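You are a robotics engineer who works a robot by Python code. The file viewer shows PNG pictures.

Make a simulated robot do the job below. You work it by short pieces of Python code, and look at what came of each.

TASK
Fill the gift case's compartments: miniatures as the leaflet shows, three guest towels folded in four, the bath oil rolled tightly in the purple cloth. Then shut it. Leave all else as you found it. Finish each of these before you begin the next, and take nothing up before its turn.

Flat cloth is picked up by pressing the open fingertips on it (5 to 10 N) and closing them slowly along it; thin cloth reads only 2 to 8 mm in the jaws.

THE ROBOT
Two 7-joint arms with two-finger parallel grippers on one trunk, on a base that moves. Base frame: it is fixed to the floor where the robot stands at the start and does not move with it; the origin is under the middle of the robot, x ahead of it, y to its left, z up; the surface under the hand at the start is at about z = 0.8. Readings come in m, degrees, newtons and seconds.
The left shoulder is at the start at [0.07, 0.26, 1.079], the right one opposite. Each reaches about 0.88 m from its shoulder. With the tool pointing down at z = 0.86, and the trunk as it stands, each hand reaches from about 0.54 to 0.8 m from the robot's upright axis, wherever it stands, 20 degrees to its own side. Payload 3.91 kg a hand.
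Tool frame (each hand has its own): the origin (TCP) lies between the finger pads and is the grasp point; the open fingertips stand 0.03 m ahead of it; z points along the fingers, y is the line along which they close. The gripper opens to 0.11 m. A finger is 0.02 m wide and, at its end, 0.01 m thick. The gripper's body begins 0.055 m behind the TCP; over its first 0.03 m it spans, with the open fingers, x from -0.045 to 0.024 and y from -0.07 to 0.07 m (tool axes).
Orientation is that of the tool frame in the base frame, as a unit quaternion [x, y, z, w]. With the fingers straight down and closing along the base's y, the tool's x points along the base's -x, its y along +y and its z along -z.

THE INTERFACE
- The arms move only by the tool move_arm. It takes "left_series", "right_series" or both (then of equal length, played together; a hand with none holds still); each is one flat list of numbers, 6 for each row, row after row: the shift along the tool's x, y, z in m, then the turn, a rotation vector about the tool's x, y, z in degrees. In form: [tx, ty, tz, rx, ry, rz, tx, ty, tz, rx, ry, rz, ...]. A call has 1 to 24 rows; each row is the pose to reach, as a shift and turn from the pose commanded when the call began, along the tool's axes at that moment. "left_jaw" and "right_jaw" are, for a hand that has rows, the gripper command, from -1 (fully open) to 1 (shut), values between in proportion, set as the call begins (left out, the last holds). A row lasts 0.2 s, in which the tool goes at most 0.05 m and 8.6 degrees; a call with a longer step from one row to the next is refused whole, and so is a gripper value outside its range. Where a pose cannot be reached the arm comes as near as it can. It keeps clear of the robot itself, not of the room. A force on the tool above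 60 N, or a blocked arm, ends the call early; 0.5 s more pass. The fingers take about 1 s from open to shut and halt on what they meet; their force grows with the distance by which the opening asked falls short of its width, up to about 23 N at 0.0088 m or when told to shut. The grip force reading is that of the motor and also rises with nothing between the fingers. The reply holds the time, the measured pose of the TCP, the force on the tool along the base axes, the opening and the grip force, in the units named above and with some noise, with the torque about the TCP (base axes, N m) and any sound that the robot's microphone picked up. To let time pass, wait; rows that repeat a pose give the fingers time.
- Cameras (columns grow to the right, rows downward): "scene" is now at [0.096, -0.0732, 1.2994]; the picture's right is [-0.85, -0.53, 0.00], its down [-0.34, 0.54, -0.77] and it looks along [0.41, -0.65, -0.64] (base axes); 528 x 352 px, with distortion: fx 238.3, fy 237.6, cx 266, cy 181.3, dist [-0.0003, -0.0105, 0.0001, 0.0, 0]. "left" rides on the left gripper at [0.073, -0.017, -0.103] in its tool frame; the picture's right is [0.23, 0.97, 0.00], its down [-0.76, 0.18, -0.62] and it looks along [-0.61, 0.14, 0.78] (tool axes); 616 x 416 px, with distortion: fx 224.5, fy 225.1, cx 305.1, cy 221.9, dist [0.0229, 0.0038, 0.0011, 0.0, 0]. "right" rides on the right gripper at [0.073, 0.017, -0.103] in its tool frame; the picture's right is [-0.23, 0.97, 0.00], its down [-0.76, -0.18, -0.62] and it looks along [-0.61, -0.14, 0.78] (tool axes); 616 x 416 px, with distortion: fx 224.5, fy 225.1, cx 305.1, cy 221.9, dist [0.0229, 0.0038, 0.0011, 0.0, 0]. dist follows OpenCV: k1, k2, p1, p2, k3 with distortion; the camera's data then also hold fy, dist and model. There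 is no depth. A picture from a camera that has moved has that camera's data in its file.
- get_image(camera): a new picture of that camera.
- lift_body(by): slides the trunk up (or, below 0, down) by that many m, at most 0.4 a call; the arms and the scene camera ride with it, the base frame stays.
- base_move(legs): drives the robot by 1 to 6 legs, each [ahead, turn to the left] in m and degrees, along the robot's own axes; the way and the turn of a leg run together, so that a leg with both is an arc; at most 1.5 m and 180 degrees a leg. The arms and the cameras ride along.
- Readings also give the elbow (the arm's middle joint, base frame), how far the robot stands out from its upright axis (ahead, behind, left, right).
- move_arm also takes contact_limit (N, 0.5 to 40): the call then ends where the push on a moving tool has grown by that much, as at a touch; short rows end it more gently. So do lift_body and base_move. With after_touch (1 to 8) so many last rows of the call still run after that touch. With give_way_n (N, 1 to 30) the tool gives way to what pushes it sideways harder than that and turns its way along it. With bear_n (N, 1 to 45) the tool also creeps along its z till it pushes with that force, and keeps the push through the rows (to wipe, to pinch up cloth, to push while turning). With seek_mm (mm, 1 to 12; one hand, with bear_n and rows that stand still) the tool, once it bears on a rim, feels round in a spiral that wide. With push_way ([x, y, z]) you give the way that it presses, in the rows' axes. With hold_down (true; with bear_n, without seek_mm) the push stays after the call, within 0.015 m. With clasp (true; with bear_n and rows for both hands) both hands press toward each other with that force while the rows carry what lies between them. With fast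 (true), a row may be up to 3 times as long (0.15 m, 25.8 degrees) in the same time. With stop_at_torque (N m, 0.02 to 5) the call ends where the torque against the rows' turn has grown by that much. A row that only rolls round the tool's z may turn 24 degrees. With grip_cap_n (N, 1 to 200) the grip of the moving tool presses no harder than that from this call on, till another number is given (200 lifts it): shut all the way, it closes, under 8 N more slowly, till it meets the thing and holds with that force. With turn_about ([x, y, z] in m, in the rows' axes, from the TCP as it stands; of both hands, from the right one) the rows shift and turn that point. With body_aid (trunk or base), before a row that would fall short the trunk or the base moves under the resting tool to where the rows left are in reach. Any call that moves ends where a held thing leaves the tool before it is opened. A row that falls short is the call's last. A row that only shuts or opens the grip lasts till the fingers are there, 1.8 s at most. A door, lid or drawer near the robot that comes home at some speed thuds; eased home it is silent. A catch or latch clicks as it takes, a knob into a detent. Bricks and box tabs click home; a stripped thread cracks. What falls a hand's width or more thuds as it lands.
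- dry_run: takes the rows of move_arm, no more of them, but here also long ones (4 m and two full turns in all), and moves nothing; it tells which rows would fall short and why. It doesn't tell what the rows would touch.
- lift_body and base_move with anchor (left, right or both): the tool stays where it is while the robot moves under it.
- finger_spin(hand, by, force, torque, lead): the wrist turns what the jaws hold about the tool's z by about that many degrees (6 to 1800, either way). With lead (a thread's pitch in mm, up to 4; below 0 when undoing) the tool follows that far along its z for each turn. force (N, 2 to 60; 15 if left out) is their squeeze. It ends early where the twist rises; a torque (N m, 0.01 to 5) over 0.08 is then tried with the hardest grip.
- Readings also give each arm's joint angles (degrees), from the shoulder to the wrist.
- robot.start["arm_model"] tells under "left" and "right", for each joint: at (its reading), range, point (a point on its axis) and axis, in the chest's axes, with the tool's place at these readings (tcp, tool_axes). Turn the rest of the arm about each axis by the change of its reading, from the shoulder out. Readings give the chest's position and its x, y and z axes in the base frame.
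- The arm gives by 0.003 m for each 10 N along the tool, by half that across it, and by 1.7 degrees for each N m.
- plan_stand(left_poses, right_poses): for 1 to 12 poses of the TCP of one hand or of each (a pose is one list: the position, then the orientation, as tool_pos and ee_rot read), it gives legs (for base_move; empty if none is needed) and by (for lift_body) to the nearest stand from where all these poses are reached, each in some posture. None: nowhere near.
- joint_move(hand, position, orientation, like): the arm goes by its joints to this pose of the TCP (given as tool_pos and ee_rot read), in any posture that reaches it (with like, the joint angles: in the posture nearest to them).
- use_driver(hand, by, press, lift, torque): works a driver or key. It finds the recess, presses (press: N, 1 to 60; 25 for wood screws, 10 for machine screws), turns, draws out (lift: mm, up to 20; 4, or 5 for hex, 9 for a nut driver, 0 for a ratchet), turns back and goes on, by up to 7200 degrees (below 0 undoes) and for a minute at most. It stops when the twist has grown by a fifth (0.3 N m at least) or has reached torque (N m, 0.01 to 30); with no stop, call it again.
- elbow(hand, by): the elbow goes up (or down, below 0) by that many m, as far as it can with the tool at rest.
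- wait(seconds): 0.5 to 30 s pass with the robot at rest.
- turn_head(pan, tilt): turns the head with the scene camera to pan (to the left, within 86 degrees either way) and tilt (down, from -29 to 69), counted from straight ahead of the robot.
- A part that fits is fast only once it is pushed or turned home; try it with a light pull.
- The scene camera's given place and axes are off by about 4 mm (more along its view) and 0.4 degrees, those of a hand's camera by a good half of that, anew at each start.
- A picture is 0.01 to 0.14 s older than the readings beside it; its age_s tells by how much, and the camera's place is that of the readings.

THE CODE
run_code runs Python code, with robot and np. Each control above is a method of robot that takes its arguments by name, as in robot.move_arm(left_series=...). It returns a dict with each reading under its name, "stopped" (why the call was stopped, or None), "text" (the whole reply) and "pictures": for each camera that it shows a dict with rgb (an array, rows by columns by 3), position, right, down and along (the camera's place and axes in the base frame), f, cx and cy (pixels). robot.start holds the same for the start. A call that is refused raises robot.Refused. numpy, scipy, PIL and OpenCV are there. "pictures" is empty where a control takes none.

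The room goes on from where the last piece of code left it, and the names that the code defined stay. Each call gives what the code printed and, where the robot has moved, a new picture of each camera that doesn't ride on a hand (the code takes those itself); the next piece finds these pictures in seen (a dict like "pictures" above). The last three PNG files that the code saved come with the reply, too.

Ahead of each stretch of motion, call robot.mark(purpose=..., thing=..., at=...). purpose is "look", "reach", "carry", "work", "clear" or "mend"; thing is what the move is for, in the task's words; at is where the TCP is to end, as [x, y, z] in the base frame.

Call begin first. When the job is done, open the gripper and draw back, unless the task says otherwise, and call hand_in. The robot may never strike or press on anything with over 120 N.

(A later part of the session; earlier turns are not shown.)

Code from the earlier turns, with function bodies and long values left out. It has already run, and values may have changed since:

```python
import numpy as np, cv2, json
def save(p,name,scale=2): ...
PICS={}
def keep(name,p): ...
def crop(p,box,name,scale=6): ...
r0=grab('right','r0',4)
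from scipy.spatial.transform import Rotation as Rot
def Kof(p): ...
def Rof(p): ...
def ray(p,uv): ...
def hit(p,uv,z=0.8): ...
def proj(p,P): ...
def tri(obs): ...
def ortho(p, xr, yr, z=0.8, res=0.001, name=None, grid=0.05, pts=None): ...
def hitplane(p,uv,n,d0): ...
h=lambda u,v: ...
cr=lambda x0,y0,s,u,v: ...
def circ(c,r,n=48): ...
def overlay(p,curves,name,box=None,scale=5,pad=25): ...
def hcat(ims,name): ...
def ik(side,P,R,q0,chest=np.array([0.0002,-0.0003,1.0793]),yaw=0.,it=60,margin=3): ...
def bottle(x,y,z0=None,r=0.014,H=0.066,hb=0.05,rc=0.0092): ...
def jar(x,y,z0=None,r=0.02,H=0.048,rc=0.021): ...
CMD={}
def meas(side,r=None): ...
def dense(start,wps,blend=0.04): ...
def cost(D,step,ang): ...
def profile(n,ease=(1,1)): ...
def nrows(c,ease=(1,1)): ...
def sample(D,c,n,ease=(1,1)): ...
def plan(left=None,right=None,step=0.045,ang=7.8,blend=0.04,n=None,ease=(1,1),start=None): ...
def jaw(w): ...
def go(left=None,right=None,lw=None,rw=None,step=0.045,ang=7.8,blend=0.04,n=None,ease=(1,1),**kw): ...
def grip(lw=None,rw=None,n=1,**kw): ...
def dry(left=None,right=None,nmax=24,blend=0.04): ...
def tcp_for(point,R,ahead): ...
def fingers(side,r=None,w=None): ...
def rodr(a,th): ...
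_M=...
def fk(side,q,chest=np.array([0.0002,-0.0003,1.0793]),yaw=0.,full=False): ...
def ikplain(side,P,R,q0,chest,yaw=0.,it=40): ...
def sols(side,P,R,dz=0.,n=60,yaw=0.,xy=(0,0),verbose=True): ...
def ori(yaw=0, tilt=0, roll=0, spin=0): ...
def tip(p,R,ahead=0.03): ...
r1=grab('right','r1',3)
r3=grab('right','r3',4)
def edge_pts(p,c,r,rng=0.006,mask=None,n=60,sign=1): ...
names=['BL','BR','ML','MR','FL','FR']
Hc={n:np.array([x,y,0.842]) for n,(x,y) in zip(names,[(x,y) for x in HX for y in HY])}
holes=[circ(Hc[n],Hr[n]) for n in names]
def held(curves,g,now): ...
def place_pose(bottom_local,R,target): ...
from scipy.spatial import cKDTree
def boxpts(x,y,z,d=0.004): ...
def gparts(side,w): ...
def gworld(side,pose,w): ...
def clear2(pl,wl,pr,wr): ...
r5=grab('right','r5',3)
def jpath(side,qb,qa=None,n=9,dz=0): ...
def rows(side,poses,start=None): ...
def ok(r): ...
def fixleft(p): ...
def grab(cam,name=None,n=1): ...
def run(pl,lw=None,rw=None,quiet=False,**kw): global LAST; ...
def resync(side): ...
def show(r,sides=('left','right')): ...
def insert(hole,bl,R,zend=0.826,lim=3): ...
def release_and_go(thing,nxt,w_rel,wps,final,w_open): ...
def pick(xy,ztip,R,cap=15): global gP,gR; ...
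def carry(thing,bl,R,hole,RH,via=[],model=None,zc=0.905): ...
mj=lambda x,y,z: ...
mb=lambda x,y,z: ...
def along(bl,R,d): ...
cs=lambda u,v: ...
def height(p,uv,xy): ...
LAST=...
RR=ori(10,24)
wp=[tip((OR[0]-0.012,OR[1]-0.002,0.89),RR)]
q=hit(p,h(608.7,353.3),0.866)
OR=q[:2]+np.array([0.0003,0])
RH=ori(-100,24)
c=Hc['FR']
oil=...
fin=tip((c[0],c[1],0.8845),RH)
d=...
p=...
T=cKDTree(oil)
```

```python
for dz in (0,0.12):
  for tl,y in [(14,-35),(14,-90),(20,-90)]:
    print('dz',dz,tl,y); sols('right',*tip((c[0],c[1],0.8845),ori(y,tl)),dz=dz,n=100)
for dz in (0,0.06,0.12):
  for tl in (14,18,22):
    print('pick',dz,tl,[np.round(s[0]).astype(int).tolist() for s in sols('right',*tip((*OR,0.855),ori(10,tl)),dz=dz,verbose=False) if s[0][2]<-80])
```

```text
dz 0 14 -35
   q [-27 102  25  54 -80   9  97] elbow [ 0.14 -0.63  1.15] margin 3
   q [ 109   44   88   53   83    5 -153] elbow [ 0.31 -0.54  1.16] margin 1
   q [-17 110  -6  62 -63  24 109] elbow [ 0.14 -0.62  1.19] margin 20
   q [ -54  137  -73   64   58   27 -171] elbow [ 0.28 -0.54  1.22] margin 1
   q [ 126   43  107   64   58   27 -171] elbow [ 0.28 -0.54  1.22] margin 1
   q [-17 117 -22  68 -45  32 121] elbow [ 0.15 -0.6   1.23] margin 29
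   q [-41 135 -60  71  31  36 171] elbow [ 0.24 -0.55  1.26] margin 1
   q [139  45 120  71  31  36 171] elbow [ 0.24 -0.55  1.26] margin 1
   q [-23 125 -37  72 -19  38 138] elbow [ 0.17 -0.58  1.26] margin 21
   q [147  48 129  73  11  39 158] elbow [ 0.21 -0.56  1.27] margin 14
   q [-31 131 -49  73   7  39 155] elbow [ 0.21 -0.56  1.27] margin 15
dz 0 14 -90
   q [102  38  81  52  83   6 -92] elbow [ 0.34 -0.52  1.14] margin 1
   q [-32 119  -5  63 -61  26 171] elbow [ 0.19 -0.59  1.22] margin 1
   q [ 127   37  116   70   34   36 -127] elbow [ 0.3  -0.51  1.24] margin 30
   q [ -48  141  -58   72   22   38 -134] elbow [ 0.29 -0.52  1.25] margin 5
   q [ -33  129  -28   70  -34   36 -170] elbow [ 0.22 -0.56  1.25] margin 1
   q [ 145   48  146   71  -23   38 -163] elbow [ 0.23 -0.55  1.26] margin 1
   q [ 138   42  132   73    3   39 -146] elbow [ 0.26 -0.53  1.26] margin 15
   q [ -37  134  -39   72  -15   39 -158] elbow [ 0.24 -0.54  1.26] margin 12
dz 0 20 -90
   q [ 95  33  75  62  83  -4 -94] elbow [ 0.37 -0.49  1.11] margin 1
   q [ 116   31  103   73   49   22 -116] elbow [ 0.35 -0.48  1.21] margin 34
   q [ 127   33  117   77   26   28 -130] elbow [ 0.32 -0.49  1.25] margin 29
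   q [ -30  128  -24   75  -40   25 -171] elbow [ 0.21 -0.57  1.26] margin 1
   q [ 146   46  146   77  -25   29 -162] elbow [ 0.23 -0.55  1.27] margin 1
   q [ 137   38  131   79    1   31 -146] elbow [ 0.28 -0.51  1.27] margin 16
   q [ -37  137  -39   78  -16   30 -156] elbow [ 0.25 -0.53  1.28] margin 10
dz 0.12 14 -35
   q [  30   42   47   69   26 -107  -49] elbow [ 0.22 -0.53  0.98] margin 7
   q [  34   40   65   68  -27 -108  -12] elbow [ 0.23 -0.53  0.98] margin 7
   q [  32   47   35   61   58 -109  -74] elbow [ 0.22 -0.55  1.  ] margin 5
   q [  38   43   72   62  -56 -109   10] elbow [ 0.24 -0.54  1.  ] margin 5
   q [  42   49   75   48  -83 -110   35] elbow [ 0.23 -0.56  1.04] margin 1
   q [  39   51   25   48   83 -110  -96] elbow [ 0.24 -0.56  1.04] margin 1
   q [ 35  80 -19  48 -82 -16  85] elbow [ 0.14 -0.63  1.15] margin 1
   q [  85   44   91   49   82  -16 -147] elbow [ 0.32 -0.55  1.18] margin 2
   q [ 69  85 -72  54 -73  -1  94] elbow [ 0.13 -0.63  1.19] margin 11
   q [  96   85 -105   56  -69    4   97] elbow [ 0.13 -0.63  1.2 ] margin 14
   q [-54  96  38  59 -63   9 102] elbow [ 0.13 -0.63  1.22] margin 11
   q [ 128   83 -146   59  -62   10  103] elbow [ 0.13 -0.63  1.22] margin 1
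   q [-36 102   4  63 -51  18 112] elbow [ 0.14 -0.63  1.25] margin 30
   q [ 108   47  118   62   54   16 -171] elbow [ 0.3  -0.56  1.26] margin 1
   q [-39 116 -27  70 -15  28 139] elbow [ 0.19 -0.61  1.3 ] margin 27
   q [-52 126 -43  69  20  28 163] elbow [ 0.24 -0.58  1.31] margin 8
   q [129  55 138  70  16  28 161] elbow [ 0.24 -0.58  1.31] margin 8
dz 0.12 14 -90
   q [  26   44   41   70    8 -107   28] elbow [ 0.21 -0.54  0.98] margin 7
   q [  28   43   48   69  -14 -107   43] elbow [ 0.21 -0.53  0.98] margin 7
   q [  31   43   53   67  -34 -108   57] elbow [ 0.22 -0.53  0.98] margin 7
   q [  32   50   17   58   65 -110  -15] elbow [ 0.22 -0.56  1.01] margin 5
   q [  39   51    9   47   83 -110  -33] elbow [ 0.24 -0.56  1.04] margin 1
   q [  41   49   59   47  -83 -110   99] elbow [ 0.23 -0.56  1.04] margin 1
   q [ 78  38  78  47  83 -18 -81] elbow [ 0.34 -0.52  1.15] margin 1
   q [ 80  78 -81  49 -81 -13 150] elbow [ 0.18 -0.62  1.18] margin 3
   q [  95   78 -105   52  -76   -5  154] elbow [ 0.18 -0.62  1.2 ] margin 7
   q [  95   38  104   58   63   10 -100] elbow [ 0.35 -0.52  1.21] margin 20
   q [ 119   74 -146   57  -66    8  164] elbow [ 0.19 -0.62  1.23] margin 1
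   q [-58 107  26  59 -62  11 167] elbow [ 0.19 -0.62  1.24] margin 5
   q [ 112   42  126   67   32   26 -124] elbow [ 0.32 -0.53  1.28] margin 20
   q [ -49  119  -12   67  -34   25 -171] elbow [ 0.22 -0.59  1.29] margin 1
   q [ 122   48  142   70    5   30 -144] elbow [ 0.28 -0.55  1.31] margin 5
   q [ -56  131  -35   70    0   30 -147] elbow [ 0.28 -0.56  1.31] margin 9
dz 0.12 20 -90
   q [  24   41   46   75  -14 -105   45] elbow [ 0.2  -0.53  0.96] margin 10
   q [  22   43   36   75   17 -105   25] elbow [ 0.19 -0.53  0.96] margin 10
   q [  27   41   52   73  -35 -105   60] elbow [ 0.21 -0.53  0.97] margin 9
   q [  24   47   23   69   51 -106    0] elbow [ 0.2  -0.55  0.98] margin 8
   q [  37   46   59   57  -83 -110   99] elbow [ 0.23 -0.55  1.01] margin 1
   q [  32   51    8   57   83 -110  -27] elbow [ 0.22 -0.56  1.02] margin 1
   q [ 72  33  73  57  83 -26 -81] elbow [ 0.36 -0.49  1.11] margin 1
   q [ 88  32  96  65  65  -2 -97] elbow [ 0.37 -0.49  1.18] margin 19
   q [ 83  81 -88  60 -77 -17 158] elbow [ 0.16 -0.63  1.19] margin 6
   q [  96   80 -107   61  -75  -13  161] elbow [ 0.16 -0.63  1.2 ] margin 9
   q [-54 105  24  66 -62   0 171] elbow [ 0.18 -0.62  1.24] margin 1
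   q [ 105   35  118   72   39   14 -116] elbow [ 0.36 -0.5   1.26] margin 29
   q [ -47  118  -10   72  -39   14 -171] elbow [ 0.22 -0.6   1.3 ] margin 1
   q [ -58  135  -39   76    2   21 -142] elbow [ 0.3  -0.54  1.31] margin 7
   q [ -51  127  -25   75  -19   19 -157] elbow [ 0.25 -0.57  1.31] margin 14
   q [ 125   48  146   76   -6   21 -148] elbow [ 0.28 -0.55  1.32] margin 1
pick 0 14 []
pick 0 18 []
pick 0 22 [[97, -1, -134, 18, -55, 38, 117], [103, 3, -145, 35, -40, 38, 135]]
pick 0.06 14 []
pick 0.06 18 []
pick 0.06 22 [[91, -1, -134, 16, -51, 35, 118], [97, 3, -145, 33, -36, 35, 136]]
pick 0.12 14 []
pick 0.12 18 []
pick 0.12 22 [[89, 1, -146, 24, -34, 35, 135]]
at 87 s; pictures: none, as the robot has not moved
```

```python
def follow(side,start,wps,q0,dz=0.,xy=(0,0),yaw=0.,verbose=False):
    pl=plan(**{side:wps},start={side:start},step=0.03,ang=5)[side]; q=np.array(q0,float); rg=_M[side]['rg']; worst=0; mm=99; ch=np.array([xy[0],xy[1],1.0793+dz])
    for P,R in pl:
        q,e,a=ik(side,P,R,q,ch,yaw,it=25,margin=1); worst=max(worst,e+a*0.003); m=np.min(np.minimum(q-rg[:,0],rg[:,1]-q)); mm=min(mm,m)
        if verbose: print(np.round(P,2),np.round(q).astype(int),round(e,3))
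    return round(worst,4),round(mm),np.round(q).astype(int)
qp=ik('right',*tip((*OR,0.855),RR),LAST['right_joint angles'])[0]; print(qp)
for dz in (0.12,0.16,0.2,0.25):
    for y in (-85,-92):
        RH=ori(y,24)
        st=tip((*OR,0.855+dz),RR)
        print(dz,y,follow('right',st,[tip((0.55,-0.42,0.99),ori(-15,24)),tip((0.42,-0.70,0.98),ori(-60,24)),tip((c[0],c[1],0.975),RH),tip((c[0],c[1],0.8845),RH)],qp,dz))
```

```text
[  97.2259    2.2124 -119.3555   20.201   -60.525    24.2401  109.0487]
0.12 -85 (np.float64(0.0169), 1, array([ 74,  83, -80,  67, -75, -22, 157]))
0.12 -92 (np.float64(0.0154), 1, array([ 73,  81, -76,  63, -79, -24, 163]))
0.16 -85 (np.float64(0.0), 2, array([ 39,  80, -41,  64, -74, -28, 152]))
0.16 -92 (np.float64(0.0), 2, array([ 43,  77, -41,  60, -78, -31, 157]))
0.2 -85 (np.float64(0.0), 8, array([ 21,  73, -15,  59, -72, -37, 142]))
0.2 -92 (np.float64(0.0), 5, array([ 25,  69, -13,  55, -76, -44, 146]))
0.25 -85 (np.float64(0.0), 10, array([ 13,  60,  11,  54, -65, -54, 120]))
0.25 -92 (np.float64(0.0), 7, array([ 15,  54,  23,  53, -61, -67, 114]))
at 87 s; pictures: none, as the robot has not moved
```

```python
bl=pick(OR,0.855,RR)
assert 0.017<LAST['right_gripper_width']<0.024
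RH=ori(-88,24)
robot.mark(purpose='carry',thing='orange miniature',at=list(place_pose(bl,RH,(c[0],c[1],0.83))[0]))
def lift(by,**kw):
    global LAST
    z0=LAST['chest position'][2]
    r=robot.lift_body(by=by,**kw); LAST=r
    for s in CMD: CMD[s]=(meas(s)[0],CMD[s][1])
    show(r); print('chest',r['chest position'])
lift(0.2)
wr=[place_pose(bl,ori(-15,24),(0.55,-0.42,0.945)),place_pose(bl,ori(-60,24),(0.42,-0.70,0.925)),place_pose(bl,RH,(c[0],c[1],0.922)),place_pose(bl,RH,(c[0],c[1],0.864))]
d=dry(right=wr+[place_pose(bl,RH,(c[0],c[1],0.83))],blend=0.03)
pl=plan(right=wr,blend=0.03)['right']
print([round(min(T.query(v)[0].min() for v in gworld('right',q,0.02).values()),3) for q in pl])
```

```text
t=89.6 stopped=None
  right [ 0.7994 -0.2214  0.8828] err [0.5 0.1 0.4] 0.2deg F [-0.1, -0.5, 0.2] w 0.0205 g 13.2 q [ 101    4 -130   31  -52   28  121]
local [ 0.0232 -0.      0.0803]
t=92.7 stopped=None
  left [0.5207 0.2195 1.1988] err [0. 0. 0.] 0.3deg F [-0.6, -0.3, -0.1] w 0.0551 g 0.1 q [ 135   33 -123  114  -59   20  -39]
  right [ 0.7996 -0.2214  1.0817] err [0. 0. 0.] 0.2deg F [-0.5, -0.3, -0.4] w 0.0205 g 12.8 q [ 101    5 -129   31  -52   28  121]
chest [0.0007, 0.0, 1.2776]
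rows 21 | every row is in reach
[np.float64(0.66), np.float64(0.624), np.float64(0.586), np.float64(0.545), np.float64(0.504), np.float64(0.464), np.float64(0.423), np.float64(0.382), np.float64(0.343), np.float64(0.304), np.float64(0.267), np.float64(0.231), np.float64(0.195), np.float64(0.161), np.float64(0.129), np.float64(0.105), np.float64(0.084), np.float64(0.068), np.float64(0.053), np.float64(0.038)]
at 93 s; pictures: scene
```

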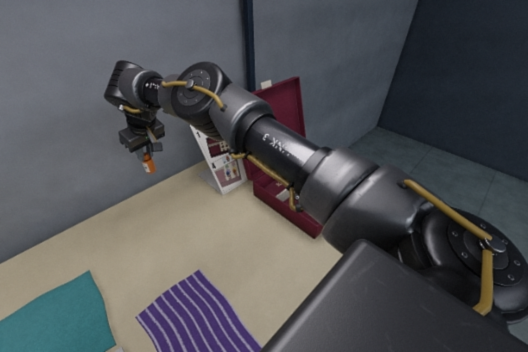

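```python
go(right=wr,blend=0.03)
p=grab('right','r14',3); P,Rm=meas('right'); bb=P+Rm@bl; print(bb,c)
overlay(p,[holes[names.index('FR')]]+mb(*bb),'a.png',scale=7,pad=30); save(p,'b.png')
```

```text
t=97.2 stopped=None
  right [ 0.373  -0.8098  0.9467] err [-1.  -0.9 -0.1] 0.1deg F [-0.1, -0.2, -0.2] w 0.0205 g 13.2 q [  95   80 -117   66  -64  -14  165]
[ 0.3739 -0.8212  0.8639] [ 0.3748 -0.8203  0.8514]
at 97 s; pictures: scene, a.png, b.png
```

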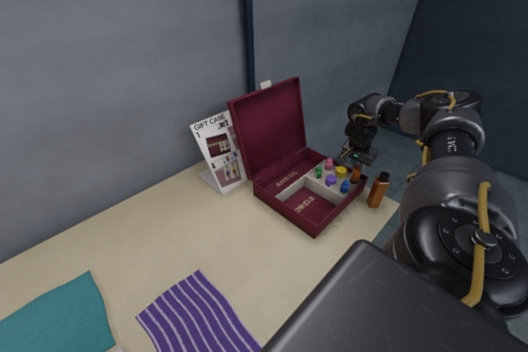

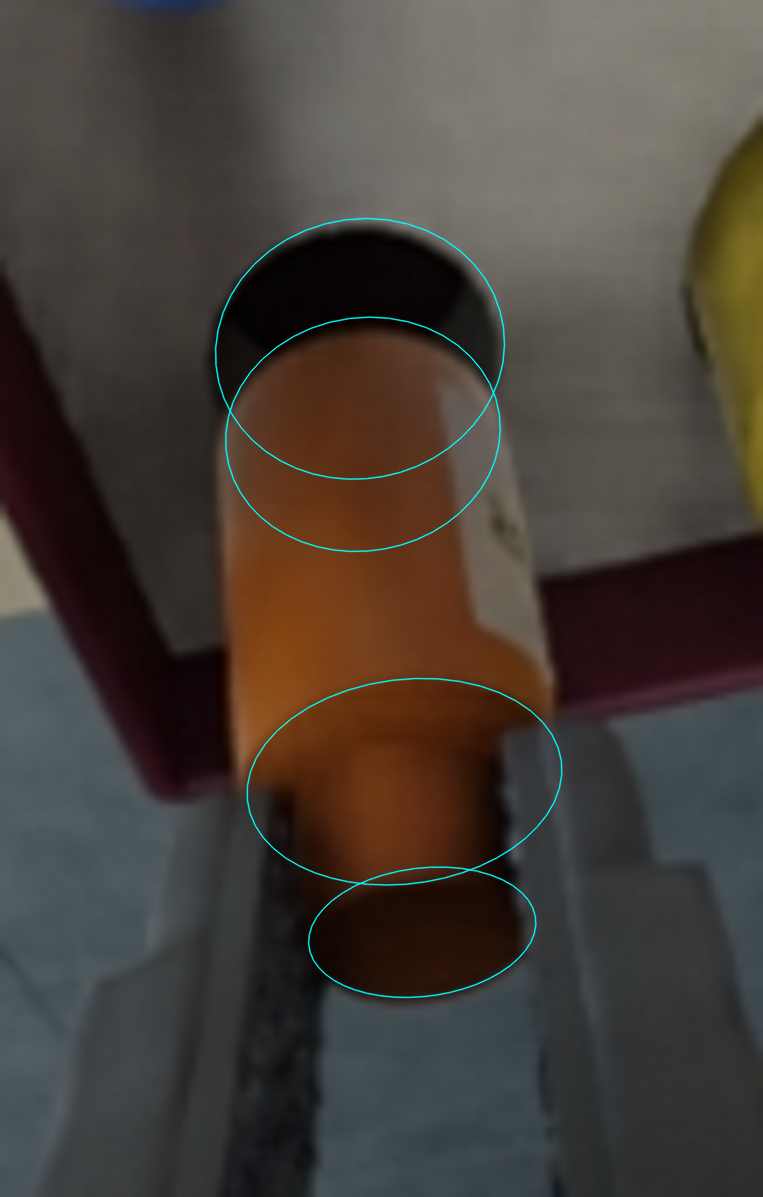

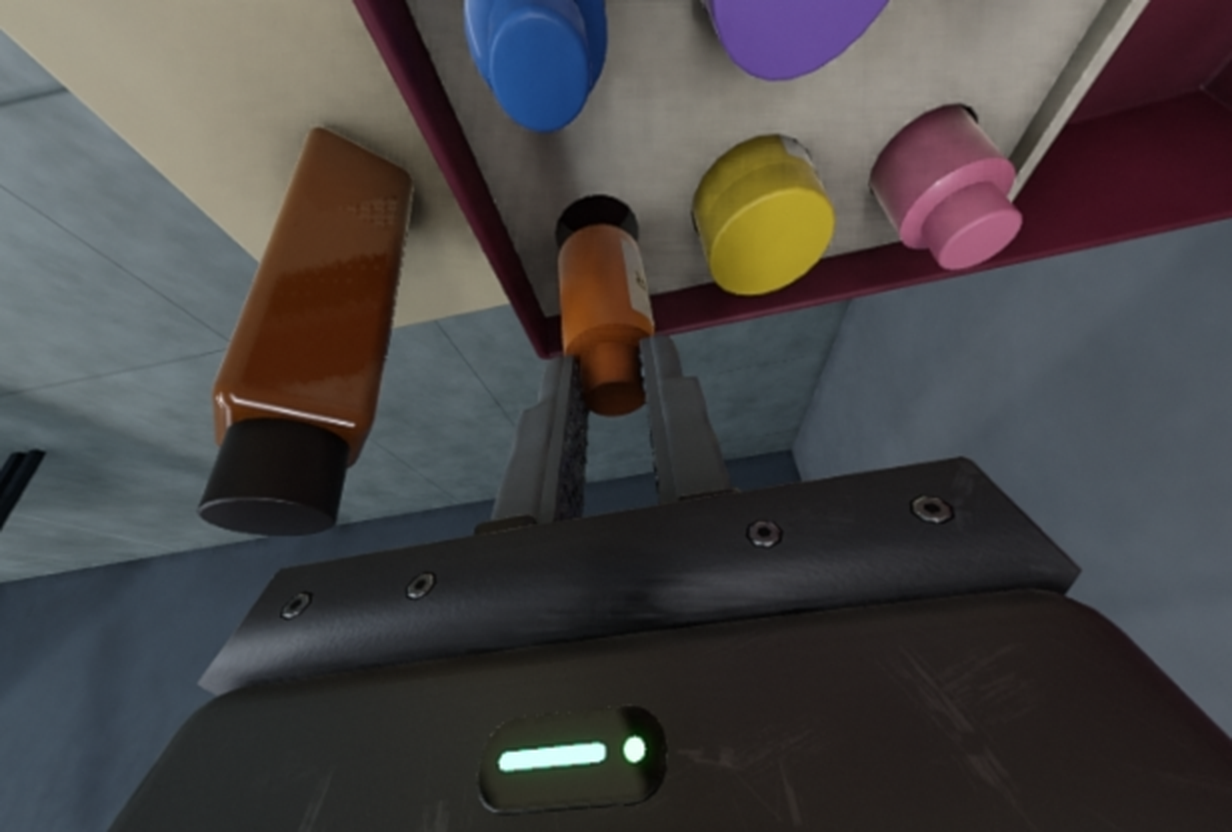

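```python
b=insert('FR',bl,RH)
if b[2]<0.8325:
    robot.mark(purpose='clear',thing='orange miniature',at=list(CMD['right'][0]+[0,0,0.1]))
    grip(rw=0.04)
    p=grab('right','r15',3); save(p,'b.png')
s6=grab('scene','s6',4)
crop(s6,(240,140,400,250),'a.png',7)
```

```text
t=99.5 stopped=stopped in row 5 (right hand): the force on the tool changed by as much as was asked; the commanded pose now lies on the row's line, as far along as the tool got
  right [ 0.3744 -0.8088  0.9129] err [0. 0. 0.] 0.1deg F [0.1, -0.3, 0.3] w 0.0205 g 12.6 q [  88   78 -118   64  -57  -11  167]
bottom at [ 0.3753 -0.8202  0.8301]
t=100.3 stopped=None
  right [ 0.3742 -0.8084  0.9132] err [-0.2  0.4  0.3] 0.1deg F [0.1, -0.2, 0.1] w 0.0406 g 0.0 q [  88   78 -118   65  -58  -12  167]
at 100 s; pictures: scene, b.png, a.png
```

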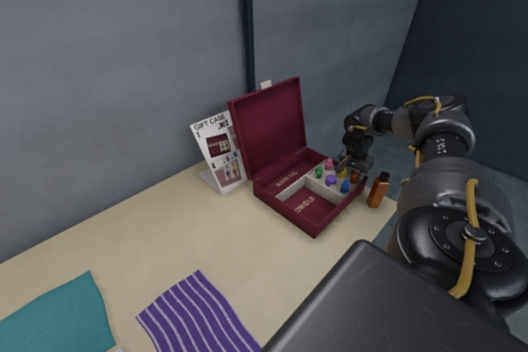

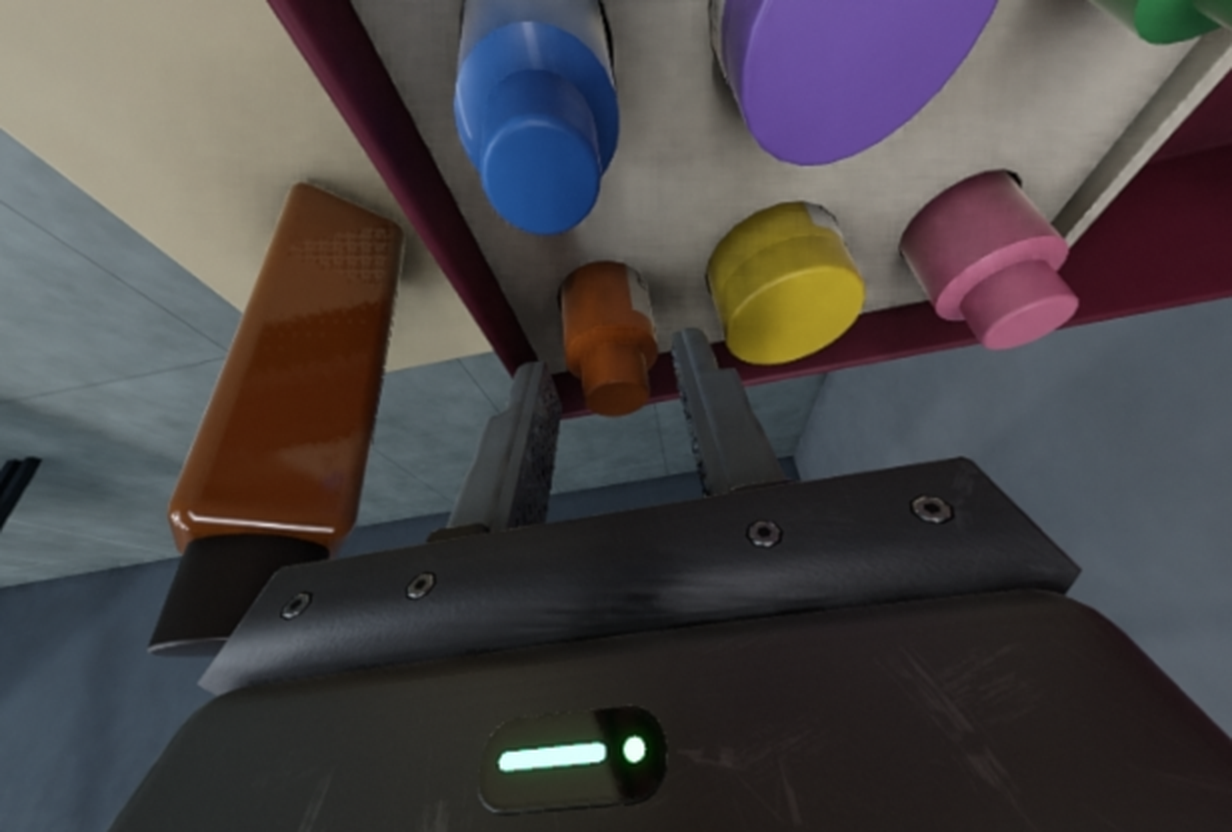

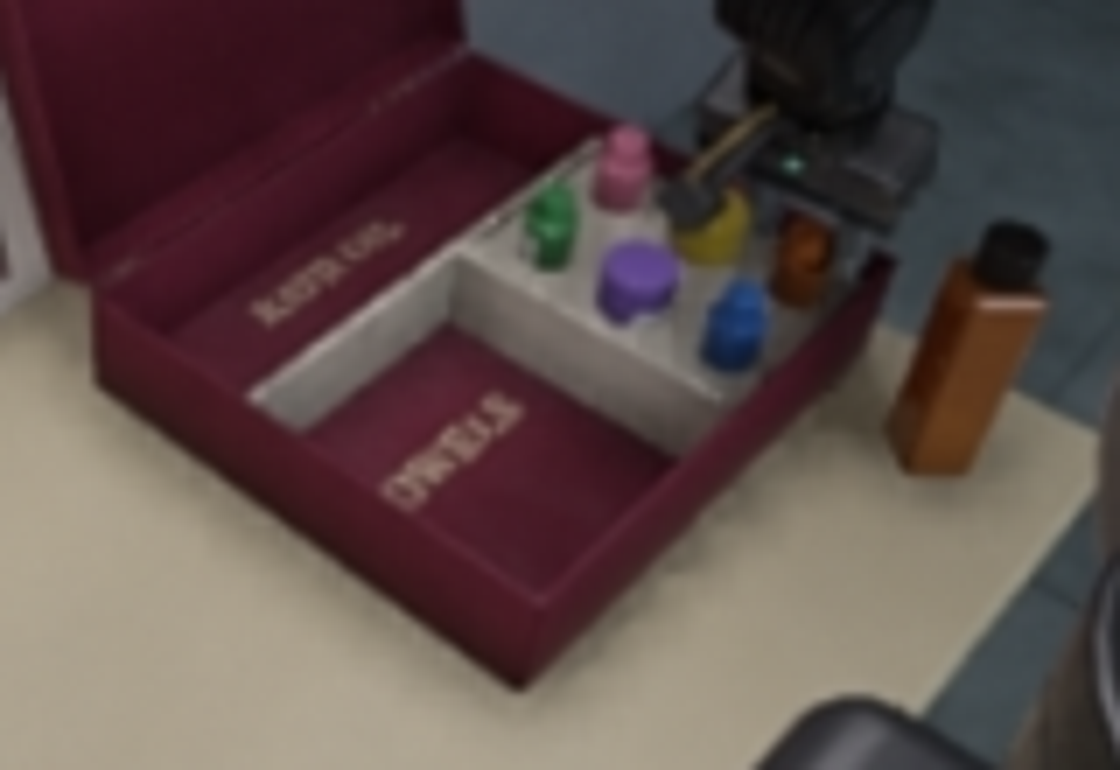

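```python
r14=PICS['r14']; r15=PICS['r15']
t3=lambda u,v:(u/3-.5,v/3-.5)
print('junction top',tri([(r3,h(733,195)),(r5,h(691,209))]))
print('floor corner',tri([(r3,h(716,116)),(r5,h(687,150)),(r0,t3(496,684)),(r1,h(157,449))]))
print('FR top outer',tri([(r3,h(60,287)),(r5,h(213,277)),(r14,h(540,358))]))
print('hinge right',tri([(r3,h(722,452)),(r5,h(671,436)),(r1,h(70,627))]))
print('FL top outer',tri([(r0,h(367,31)),(s6,cr(240,140,7,540,600))]),hit(r0,h(367,31),0.866))
print('floor near-left inner',hit(r0,t3(572,125),0.806),'floor near-right',hit(r0,t3(132,257),0.806))
print('divider left end',hit(r0,t3(825,694),0.858))
print('oil base',tri([(r14,h(317,127)),(r15,h(299,181))]),hit(r14,h(317,127),0.8),hit(r14,h(413,177),0.8),hit(r15,h(299,181),0.8),hit(r15,h(403,228),0.8))
print('oil shoulder',tri([(r14,h(222,397)),(r15,h(178,517))]),tri([(r14,h(362,427)),(r15,h(343,533))]))
print('table edge',hit(s6,cr(240,140,7,1100,437),0.8),hit(s6,cr(240,140,7,925,710),0.8))
robot.mark(purpose='look',thing='guest towels',at=list(CMD['right'][0]))
LAST=robot.turn_head(pan=20,tilt=58)
s7=grab('scene','s7',4); save(s7,'a.png')
ortho(s7,(0.1,0.9),(-0.3,0.75),z=0.802,name='o1.png',res=0.0008)
```

```text
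junction top (array([ 0.5172, -0.7024,  0.8725]), [0.0007, 0.0007])
floor corner (array([ 0.5281, -0.7009,  0.8046]), [0.0007, 0.0004, 0.0001, 0.0004])
FR top outer (array([ 0.3372, -0.862 ,  0.8734]), [0.0006, 0.0005, 0.0007])
hinge right (array([ 0.6236, -0.8241,  0.888 ]), [0.013, 0.0129, 0.0044])
FL top outer (array([ 0.3333, -0.5156,  0.8722]), [0.0007, 0.0007]) [ 0.332  -0.5185  0.866 ]
floor near-left inner [ 0.3394 -0.5444  0.806 ] floor near-right [ 0.3406 -0.7009  0.806 ]
divider left end [ 0.5296 -0.5215  0.858 ]
oil base (array([ 0.2682, -0.7863,  0.7979]), [0.0001, 0.0001]) [ 0.2694 -0.7856  0.8   ] [ 0.2949 -0.8115  0.8   ] [ 0.2696 -0.7852  0.8   ] [ 0.2947 -0.8109  0.8   ]
oil shoulder (array([ 0.2702, -0.7859,  0.9313]), [0.0, 0.0]) (array([ 0.2946, -0.8094,  0.9324]), [0.0003, 0.0003])
table edge [ 0.203  -0.8876  0.8   ] [ 0.187  -0.6459  0.8   ]
at 102 s; pictures: scene, a.png, o1.png
```

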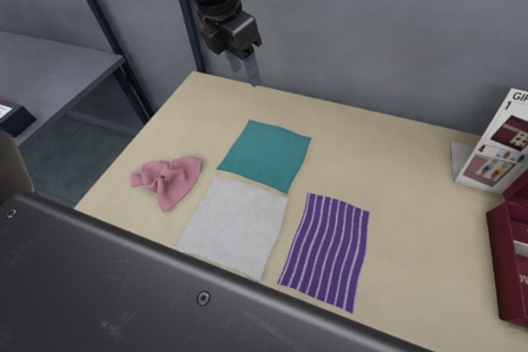

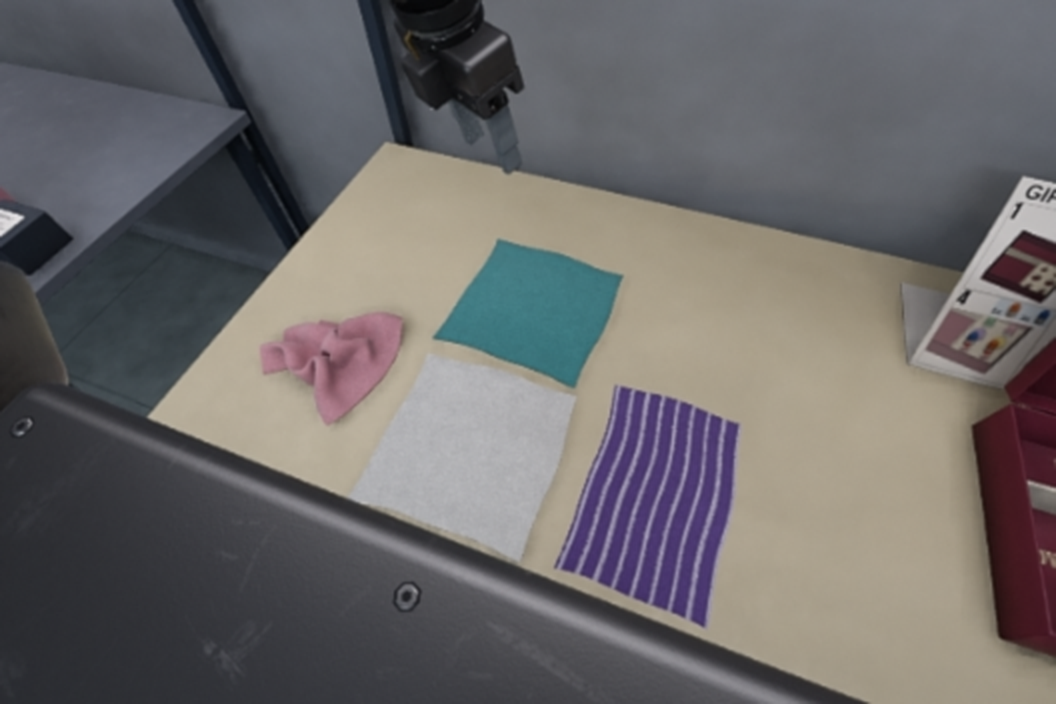

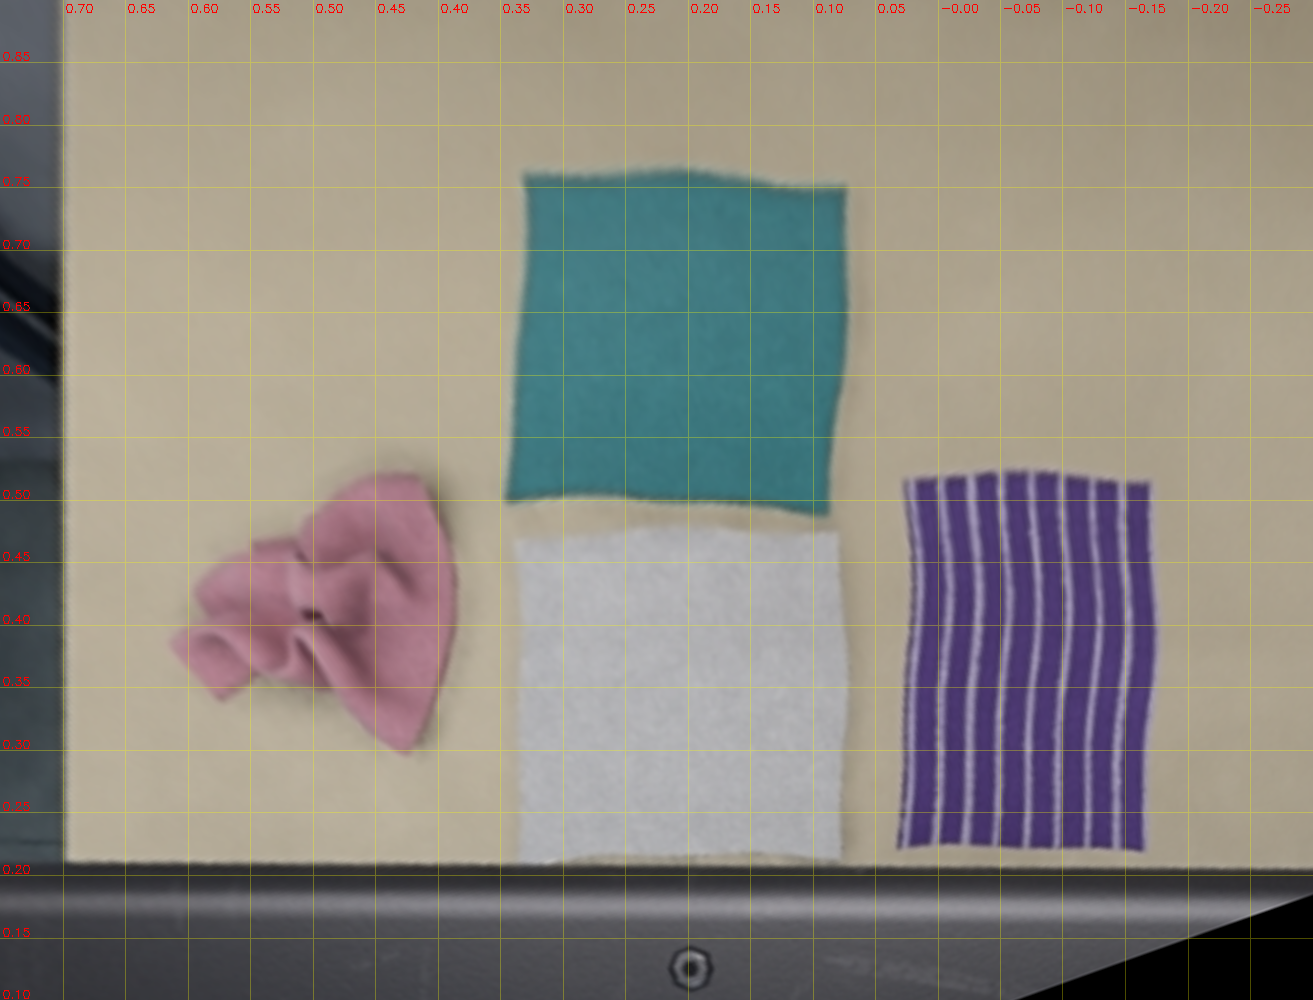

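```python
def lean(R,ax=0,ay=0):
    # fingers swing toward world +x by ax, toward +y by ay
    return Rot.from_euler('y',-ax,degrees=True).as_matrix()@Rot.from_euler('x',ay,degrees=True).as_matrix()@R
def best(side,pose,xy,yaw,dz,seeds):
    rg=_M[side]['rg']; b=(-1,None)
    for s in seeds:
        q,e,a=ik(side,pose[0],pose[1],s,np.array([xy[0],xy[1],1.0793+dz]),yaw,it=40,margin=0.5)
        if e<0.002 and a<1:
            m=np.minimum(q-rg[:,0],rg[:,1]-q); m[3]=min(m[3],q[3]-15); 
            if m.min()>b[0]: b=(m.min(),q)
    return b
Rr=ori(90); Rl=ori(-90)
tests=[('Rnear','right',tip((0.24,0.10,0.80),Rr)),('Lnear','left',tip((0.24,0.318,0.80),Rl)),
('Rnear40','right',tip((0.275,0.10,0.81),lean(Rr,35))),('Lnear40','left',tip((0.275,0.318,0.81),lean(Rl,35))),
('Rfar','right',tip((0.445,0.10,0.80),Rr)),('Lfar','left',tip((0.445,0.318,0.80),Rl)),
('Rfar-30','right',tip((0.41,0.10,0.81),lean(Rr,-30))),('Lfar-30','left',tip((0.41,0.318,0.81),lean(Rl,-30))),
('Rteal','right',tip((0.52,0.11,0.80),Rr)),('Lteal','left',tip((0.525,0.32,0.80),Rl)),
('Rmid','right',tip((0.28,0.208,0.80),ori(180))),('case','right',tip((0.434,-0.665,0.825),ori(180))),('caseHi','right',tip((0.434,-0.45,0.95),ori(180))),('Rhigh','right',tip((0.30,0.10,0.95),Rr)),('Lhigh','left',tip((0.30,0.32,0.95),Rl))]
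print([t[0] for t in tests])
for bx,yw in [(-0.06,10),(-0.10,10),(-0.14,10),(-0.10,18),(-0.17,10)]:
    for dz in (0.1,0.2):
        print(bx,yw,dz,[int(best(s,p,(bx,0),yw,dz,[[100,25,-110,100,-50,0,90],[100,25,-110,100,-50,0,-20]])[0]) for n_,s,p in tests])
```

```text
['Rnear', 'Lnear', 'Rnear40', 'Lnear40', 'Rfar', 'Lfar', 'Rfar-30', 'Lfar-30', 'Rteal', 'Lteal', 'Rmid', 'case', 'caseHi', 'Rhigh', 'Lhigh']
-0.06 10 0.1 [8, 7, -1, -1, 17, 17, 10, 6, 12, 16, -1, 10, 1, 16, 11]
-0.06 10 0.2 [9, 17, -1, 12, 16, 19, 3, 3, 5, 17, -1, 23, 8, 13, 15]
-0.1 10 0.1 [12, 15, -1, 2, 16, 16, 3, -1, 4, 14, 0, 11, 3, 17, 15]
-0.1 10 0.2 [12, 17, -1, 17, 14, 18, -1, -1, -1, 3, -1, 20, 10, 16, 16]
-0.14 10 0.1 [14, 16, -1, 9, 13, 16, -1, -1, -1, -1, 1, 9, 5, 18, 15]
-0.14 10 0.2 [15, 18, -1, 22, 7, 17, -1, -1, -1, -1, -1, 1, 11, 17, 16]
-0.1 18 0.1 [17, 16, -1, 8, 17, 16, 15, -1, 15, -1, 8, 8, -1, 20, 17]
-0.1 18 0.2 [16, 18, -1, 22, 17, 17, 11, -1, 16, -1, 8, 26, 4, 18, 17]
-0.17 10 0.1 [16, 16, 0, 14, 8, 15, -1, -1, -1, -1, 0, -1, 6, 19, 15]
-0.17 10 0.2 [16, 18, 2, 27, 0, 6, -1, -1, -1, -1, -1, -1, 11, 18, 16]
at 102 s; pictures: none, as the robot has not moved
```

```python
print([int(best(s,p,(-0.07,-0.008),13,0.2,[[100,25,-110,100,-50,0,90],[100,25,-110,100,-50,0,-20]])[0]) for n_,s,p in tests])
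P,R=CMD['right']
wp=[(P+[0.004,0.004,0.085],R),(np.array([0.40,-0.62,1.05]),ori(-45,15))]
def drive(legs,**kw):
    global LAST
    before={s:(np.array(LAST['chest axes']),CMD[s][1]) for s in CMD}
    r=robot.base_move(legs=legs,**kw); LAST=r
    for s in CMD:
        A0,Rc=before[s]; A1=np.array(r['chest axes'])
        CMD[s]=(meas(s)[0],Rc if kw.get('anchor') in (s,'both') else Rot.from_matrix(A1.T@A0@Rc).as_matrix())
        resync(s)
    show(r); print('base',r['robot x, y, heading'],'chest',r['chest position'],np.degrees(np.arctan2(r['chest axes'][0][1],r['chest axes'][0][0])))
if ok(dry(right=wp)):
    robot.mark(purpose='clear',thing='orange miniature',at=list(wp[-1][0]))
    go(right=wp)
    p=grab('right','r16',3); save(p,'a.png')
    robot.mark(purpose='reach',thing='white guest towel',at=[0.24,0.10,0.83])
    drive([[-0.07,13]])
    s8=grab('scene','s8',4); ortho(s8,(0.1,0.85),(-0.25,0.7),z=0.802,name='o1.png',res=0.0008)
```

```text
[12, 17, -1, 15, 17, 18, 5, -1, 8, 11, 1, 24, 7, 16, 16]
rows 9 | every row is in reach
t=104.4 stopped=None
  right [ 0.3997 -0.6204  1.0497] err [-0.3 -0.4 -0.3] 0.4deg F [0.2, -0.4, -0.2] w 0.0406 g 0.0 q [ 141   84 -140  107  -84   -9  155]
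t=106.3 stopped=None
  left [0.388  0.3247 1.1991] err [0. 0. 0.] 0.1deg F [-0.1, -0.2, -0.2] w 0.0551 g 0.0 q [ 135   33 -123  114  -59   20  -40]
  right [ 0.4623 -0.5201  1.0494] err [0. 0. 0.] 0.1deg F [0.0, -0.4, -0.2] w 0.0406 g 0.1 q [ 141   84 -140  107  -84   -9  155]
base [-0.0717, -0.0115, 13.4] chest [-0.0677, -0.0081, 1.2764] 13.209351486654421
at 106 s; pictures: scene, a.png, o1.png
```

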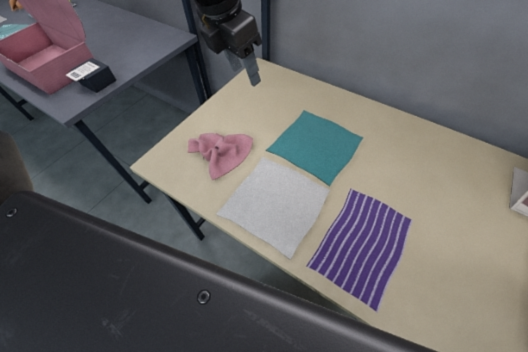

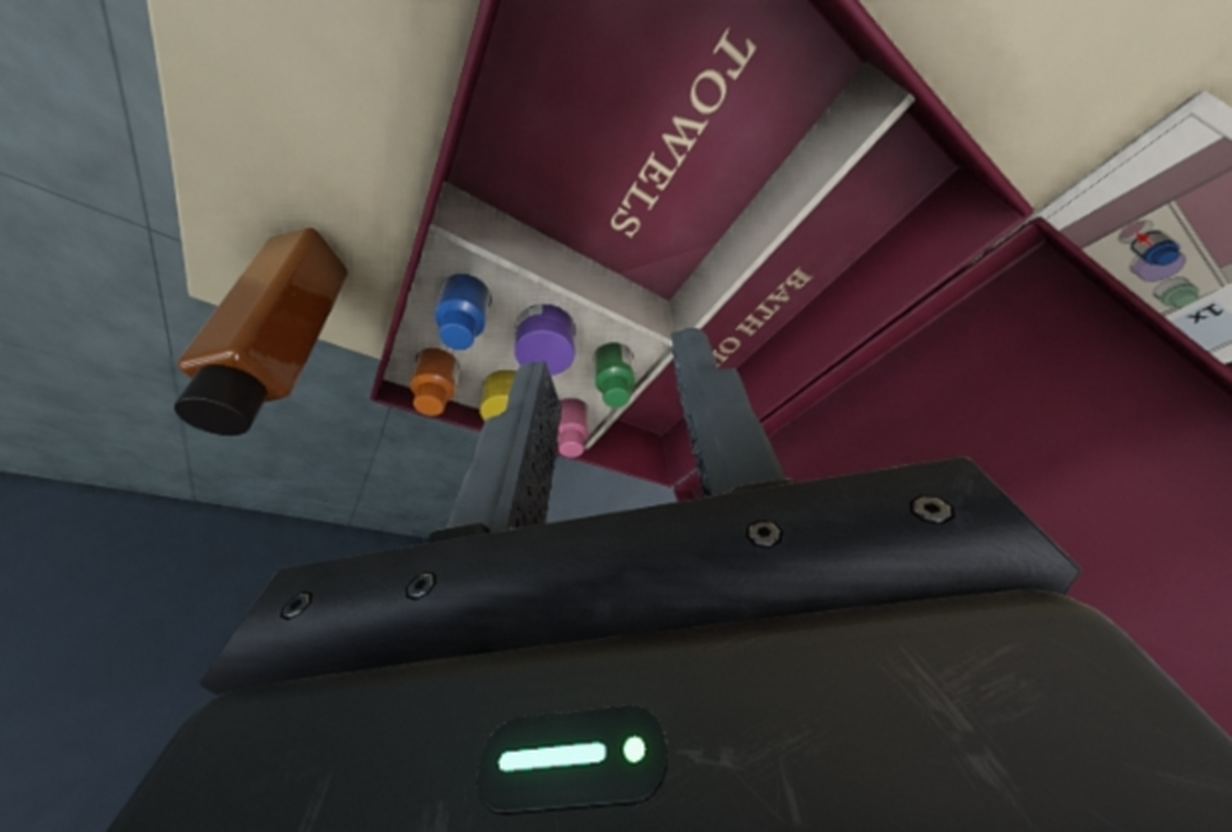

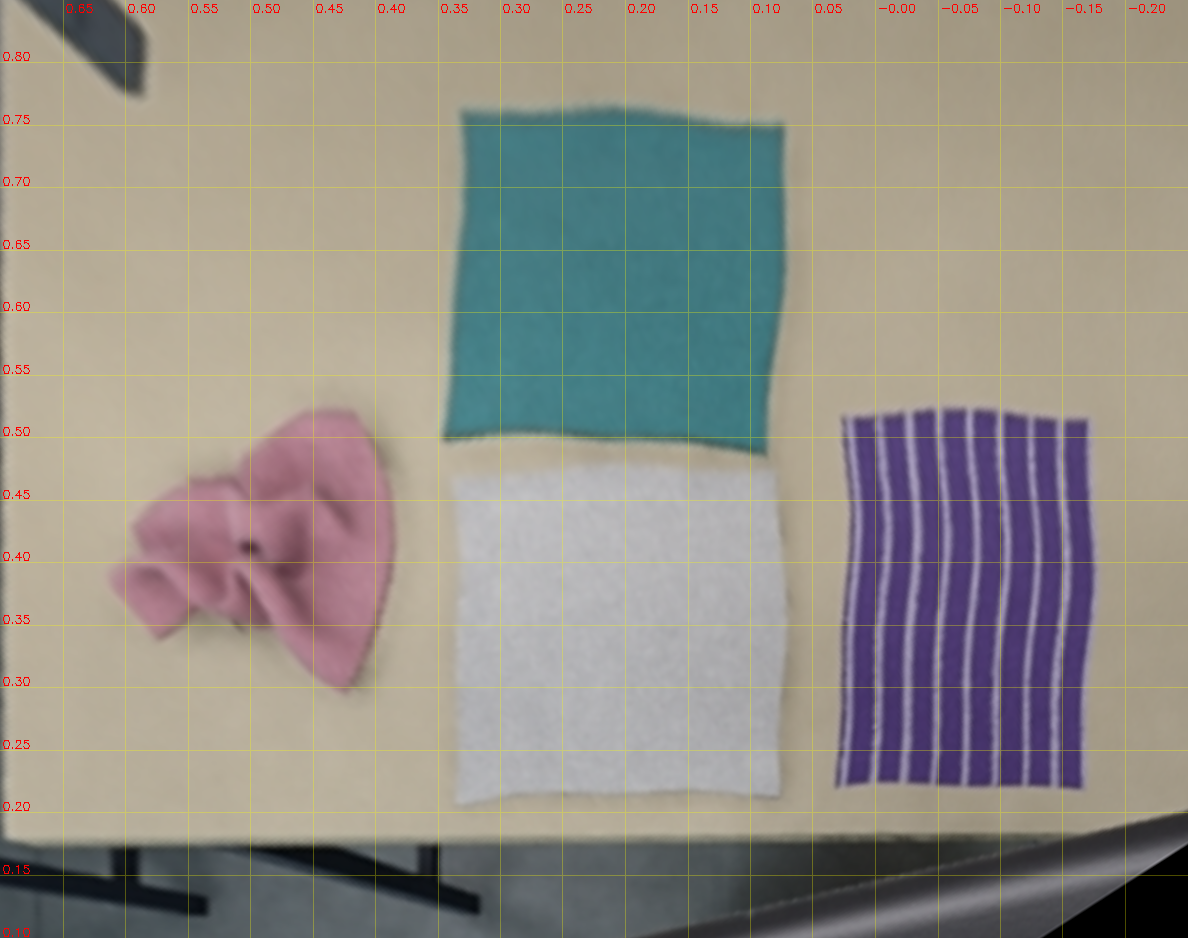

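```python
Rr=ori(90); Rl=ori(-90); W0=0.034
pr=np.array([0.2135+0.010+W0/2,0.103]); pl_=np.array([0.2105+0.010+W0/2,0.311])
wr=[(np.array([0.42,-0.25,1.02]),ori(30,8)),tip((*pr,0.875),Rr),tip((*pr,0.835),Rr)]
wl=[(np.array([0.33,0.32,1.05]),ori(-140,7)),tip((*pl_,0.875),Rl),tip((*pl_,0.835),Rl)]
d=dry(left=wl+[tip((*pl_,0.80),Rl),tip((0.33,pl_[1],0.89),Rl),tip((0.42,pl_[1],0.815),lean(Rl,-25))],right=wr+[tip((*pr,0.80),Rr),tip((0.33,pr[1],0.89),Rr),tip((0.42,pr[1],0.815),lean(Rr,-25))],blend=0.01)
if ok(d):
    robot.mark(purpose='reach',thing='white guest towel',at=list(tip((*pr,0.80),Rr)[0]))
    go(left=wl,right=wr,lw=W0,rw=W0,blend=0.03)
    pR_=grab('right','r17',2); pL_=grab('left','l17',2)
    a=ortho(pR_,(0.16,0.50),(0.03,0.38),z=0.802,res=0.0005,name='t.png',grid=0.02,pts=[pr]); b=ortho(pL_,(0.16,0.50),(0.03,0.38),z=0.802,res=0.0005,name='t.png',grid=0.02,pts=[pl_])
    hcat([b,a],'o1.png'); hcat([pL_['rgb'],pR_['rgb']],'a.png')
```

```text
rows 26 | every row is in reach
t=110.8 stopped=None
  left [0.237  0.3108 0.865 ] err [-0.5 -0.2  0. ] 0.3deg F [-0.7, 0.2, -0.4] w 0.0356 g 0.0 q [  87   33 -124  125  -60  -22   73]
  right [0.2389 0.1029 0.8661] err [-1.6 -0.1  1.1] 0.2deg F [-0.3, 0.0, 0.0] w 0.0347 g 0.0 q [  85  -13 -118  106  -66  -12  132]
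at 111 s; pictures: scene, t.png, o1.png, a.png
```

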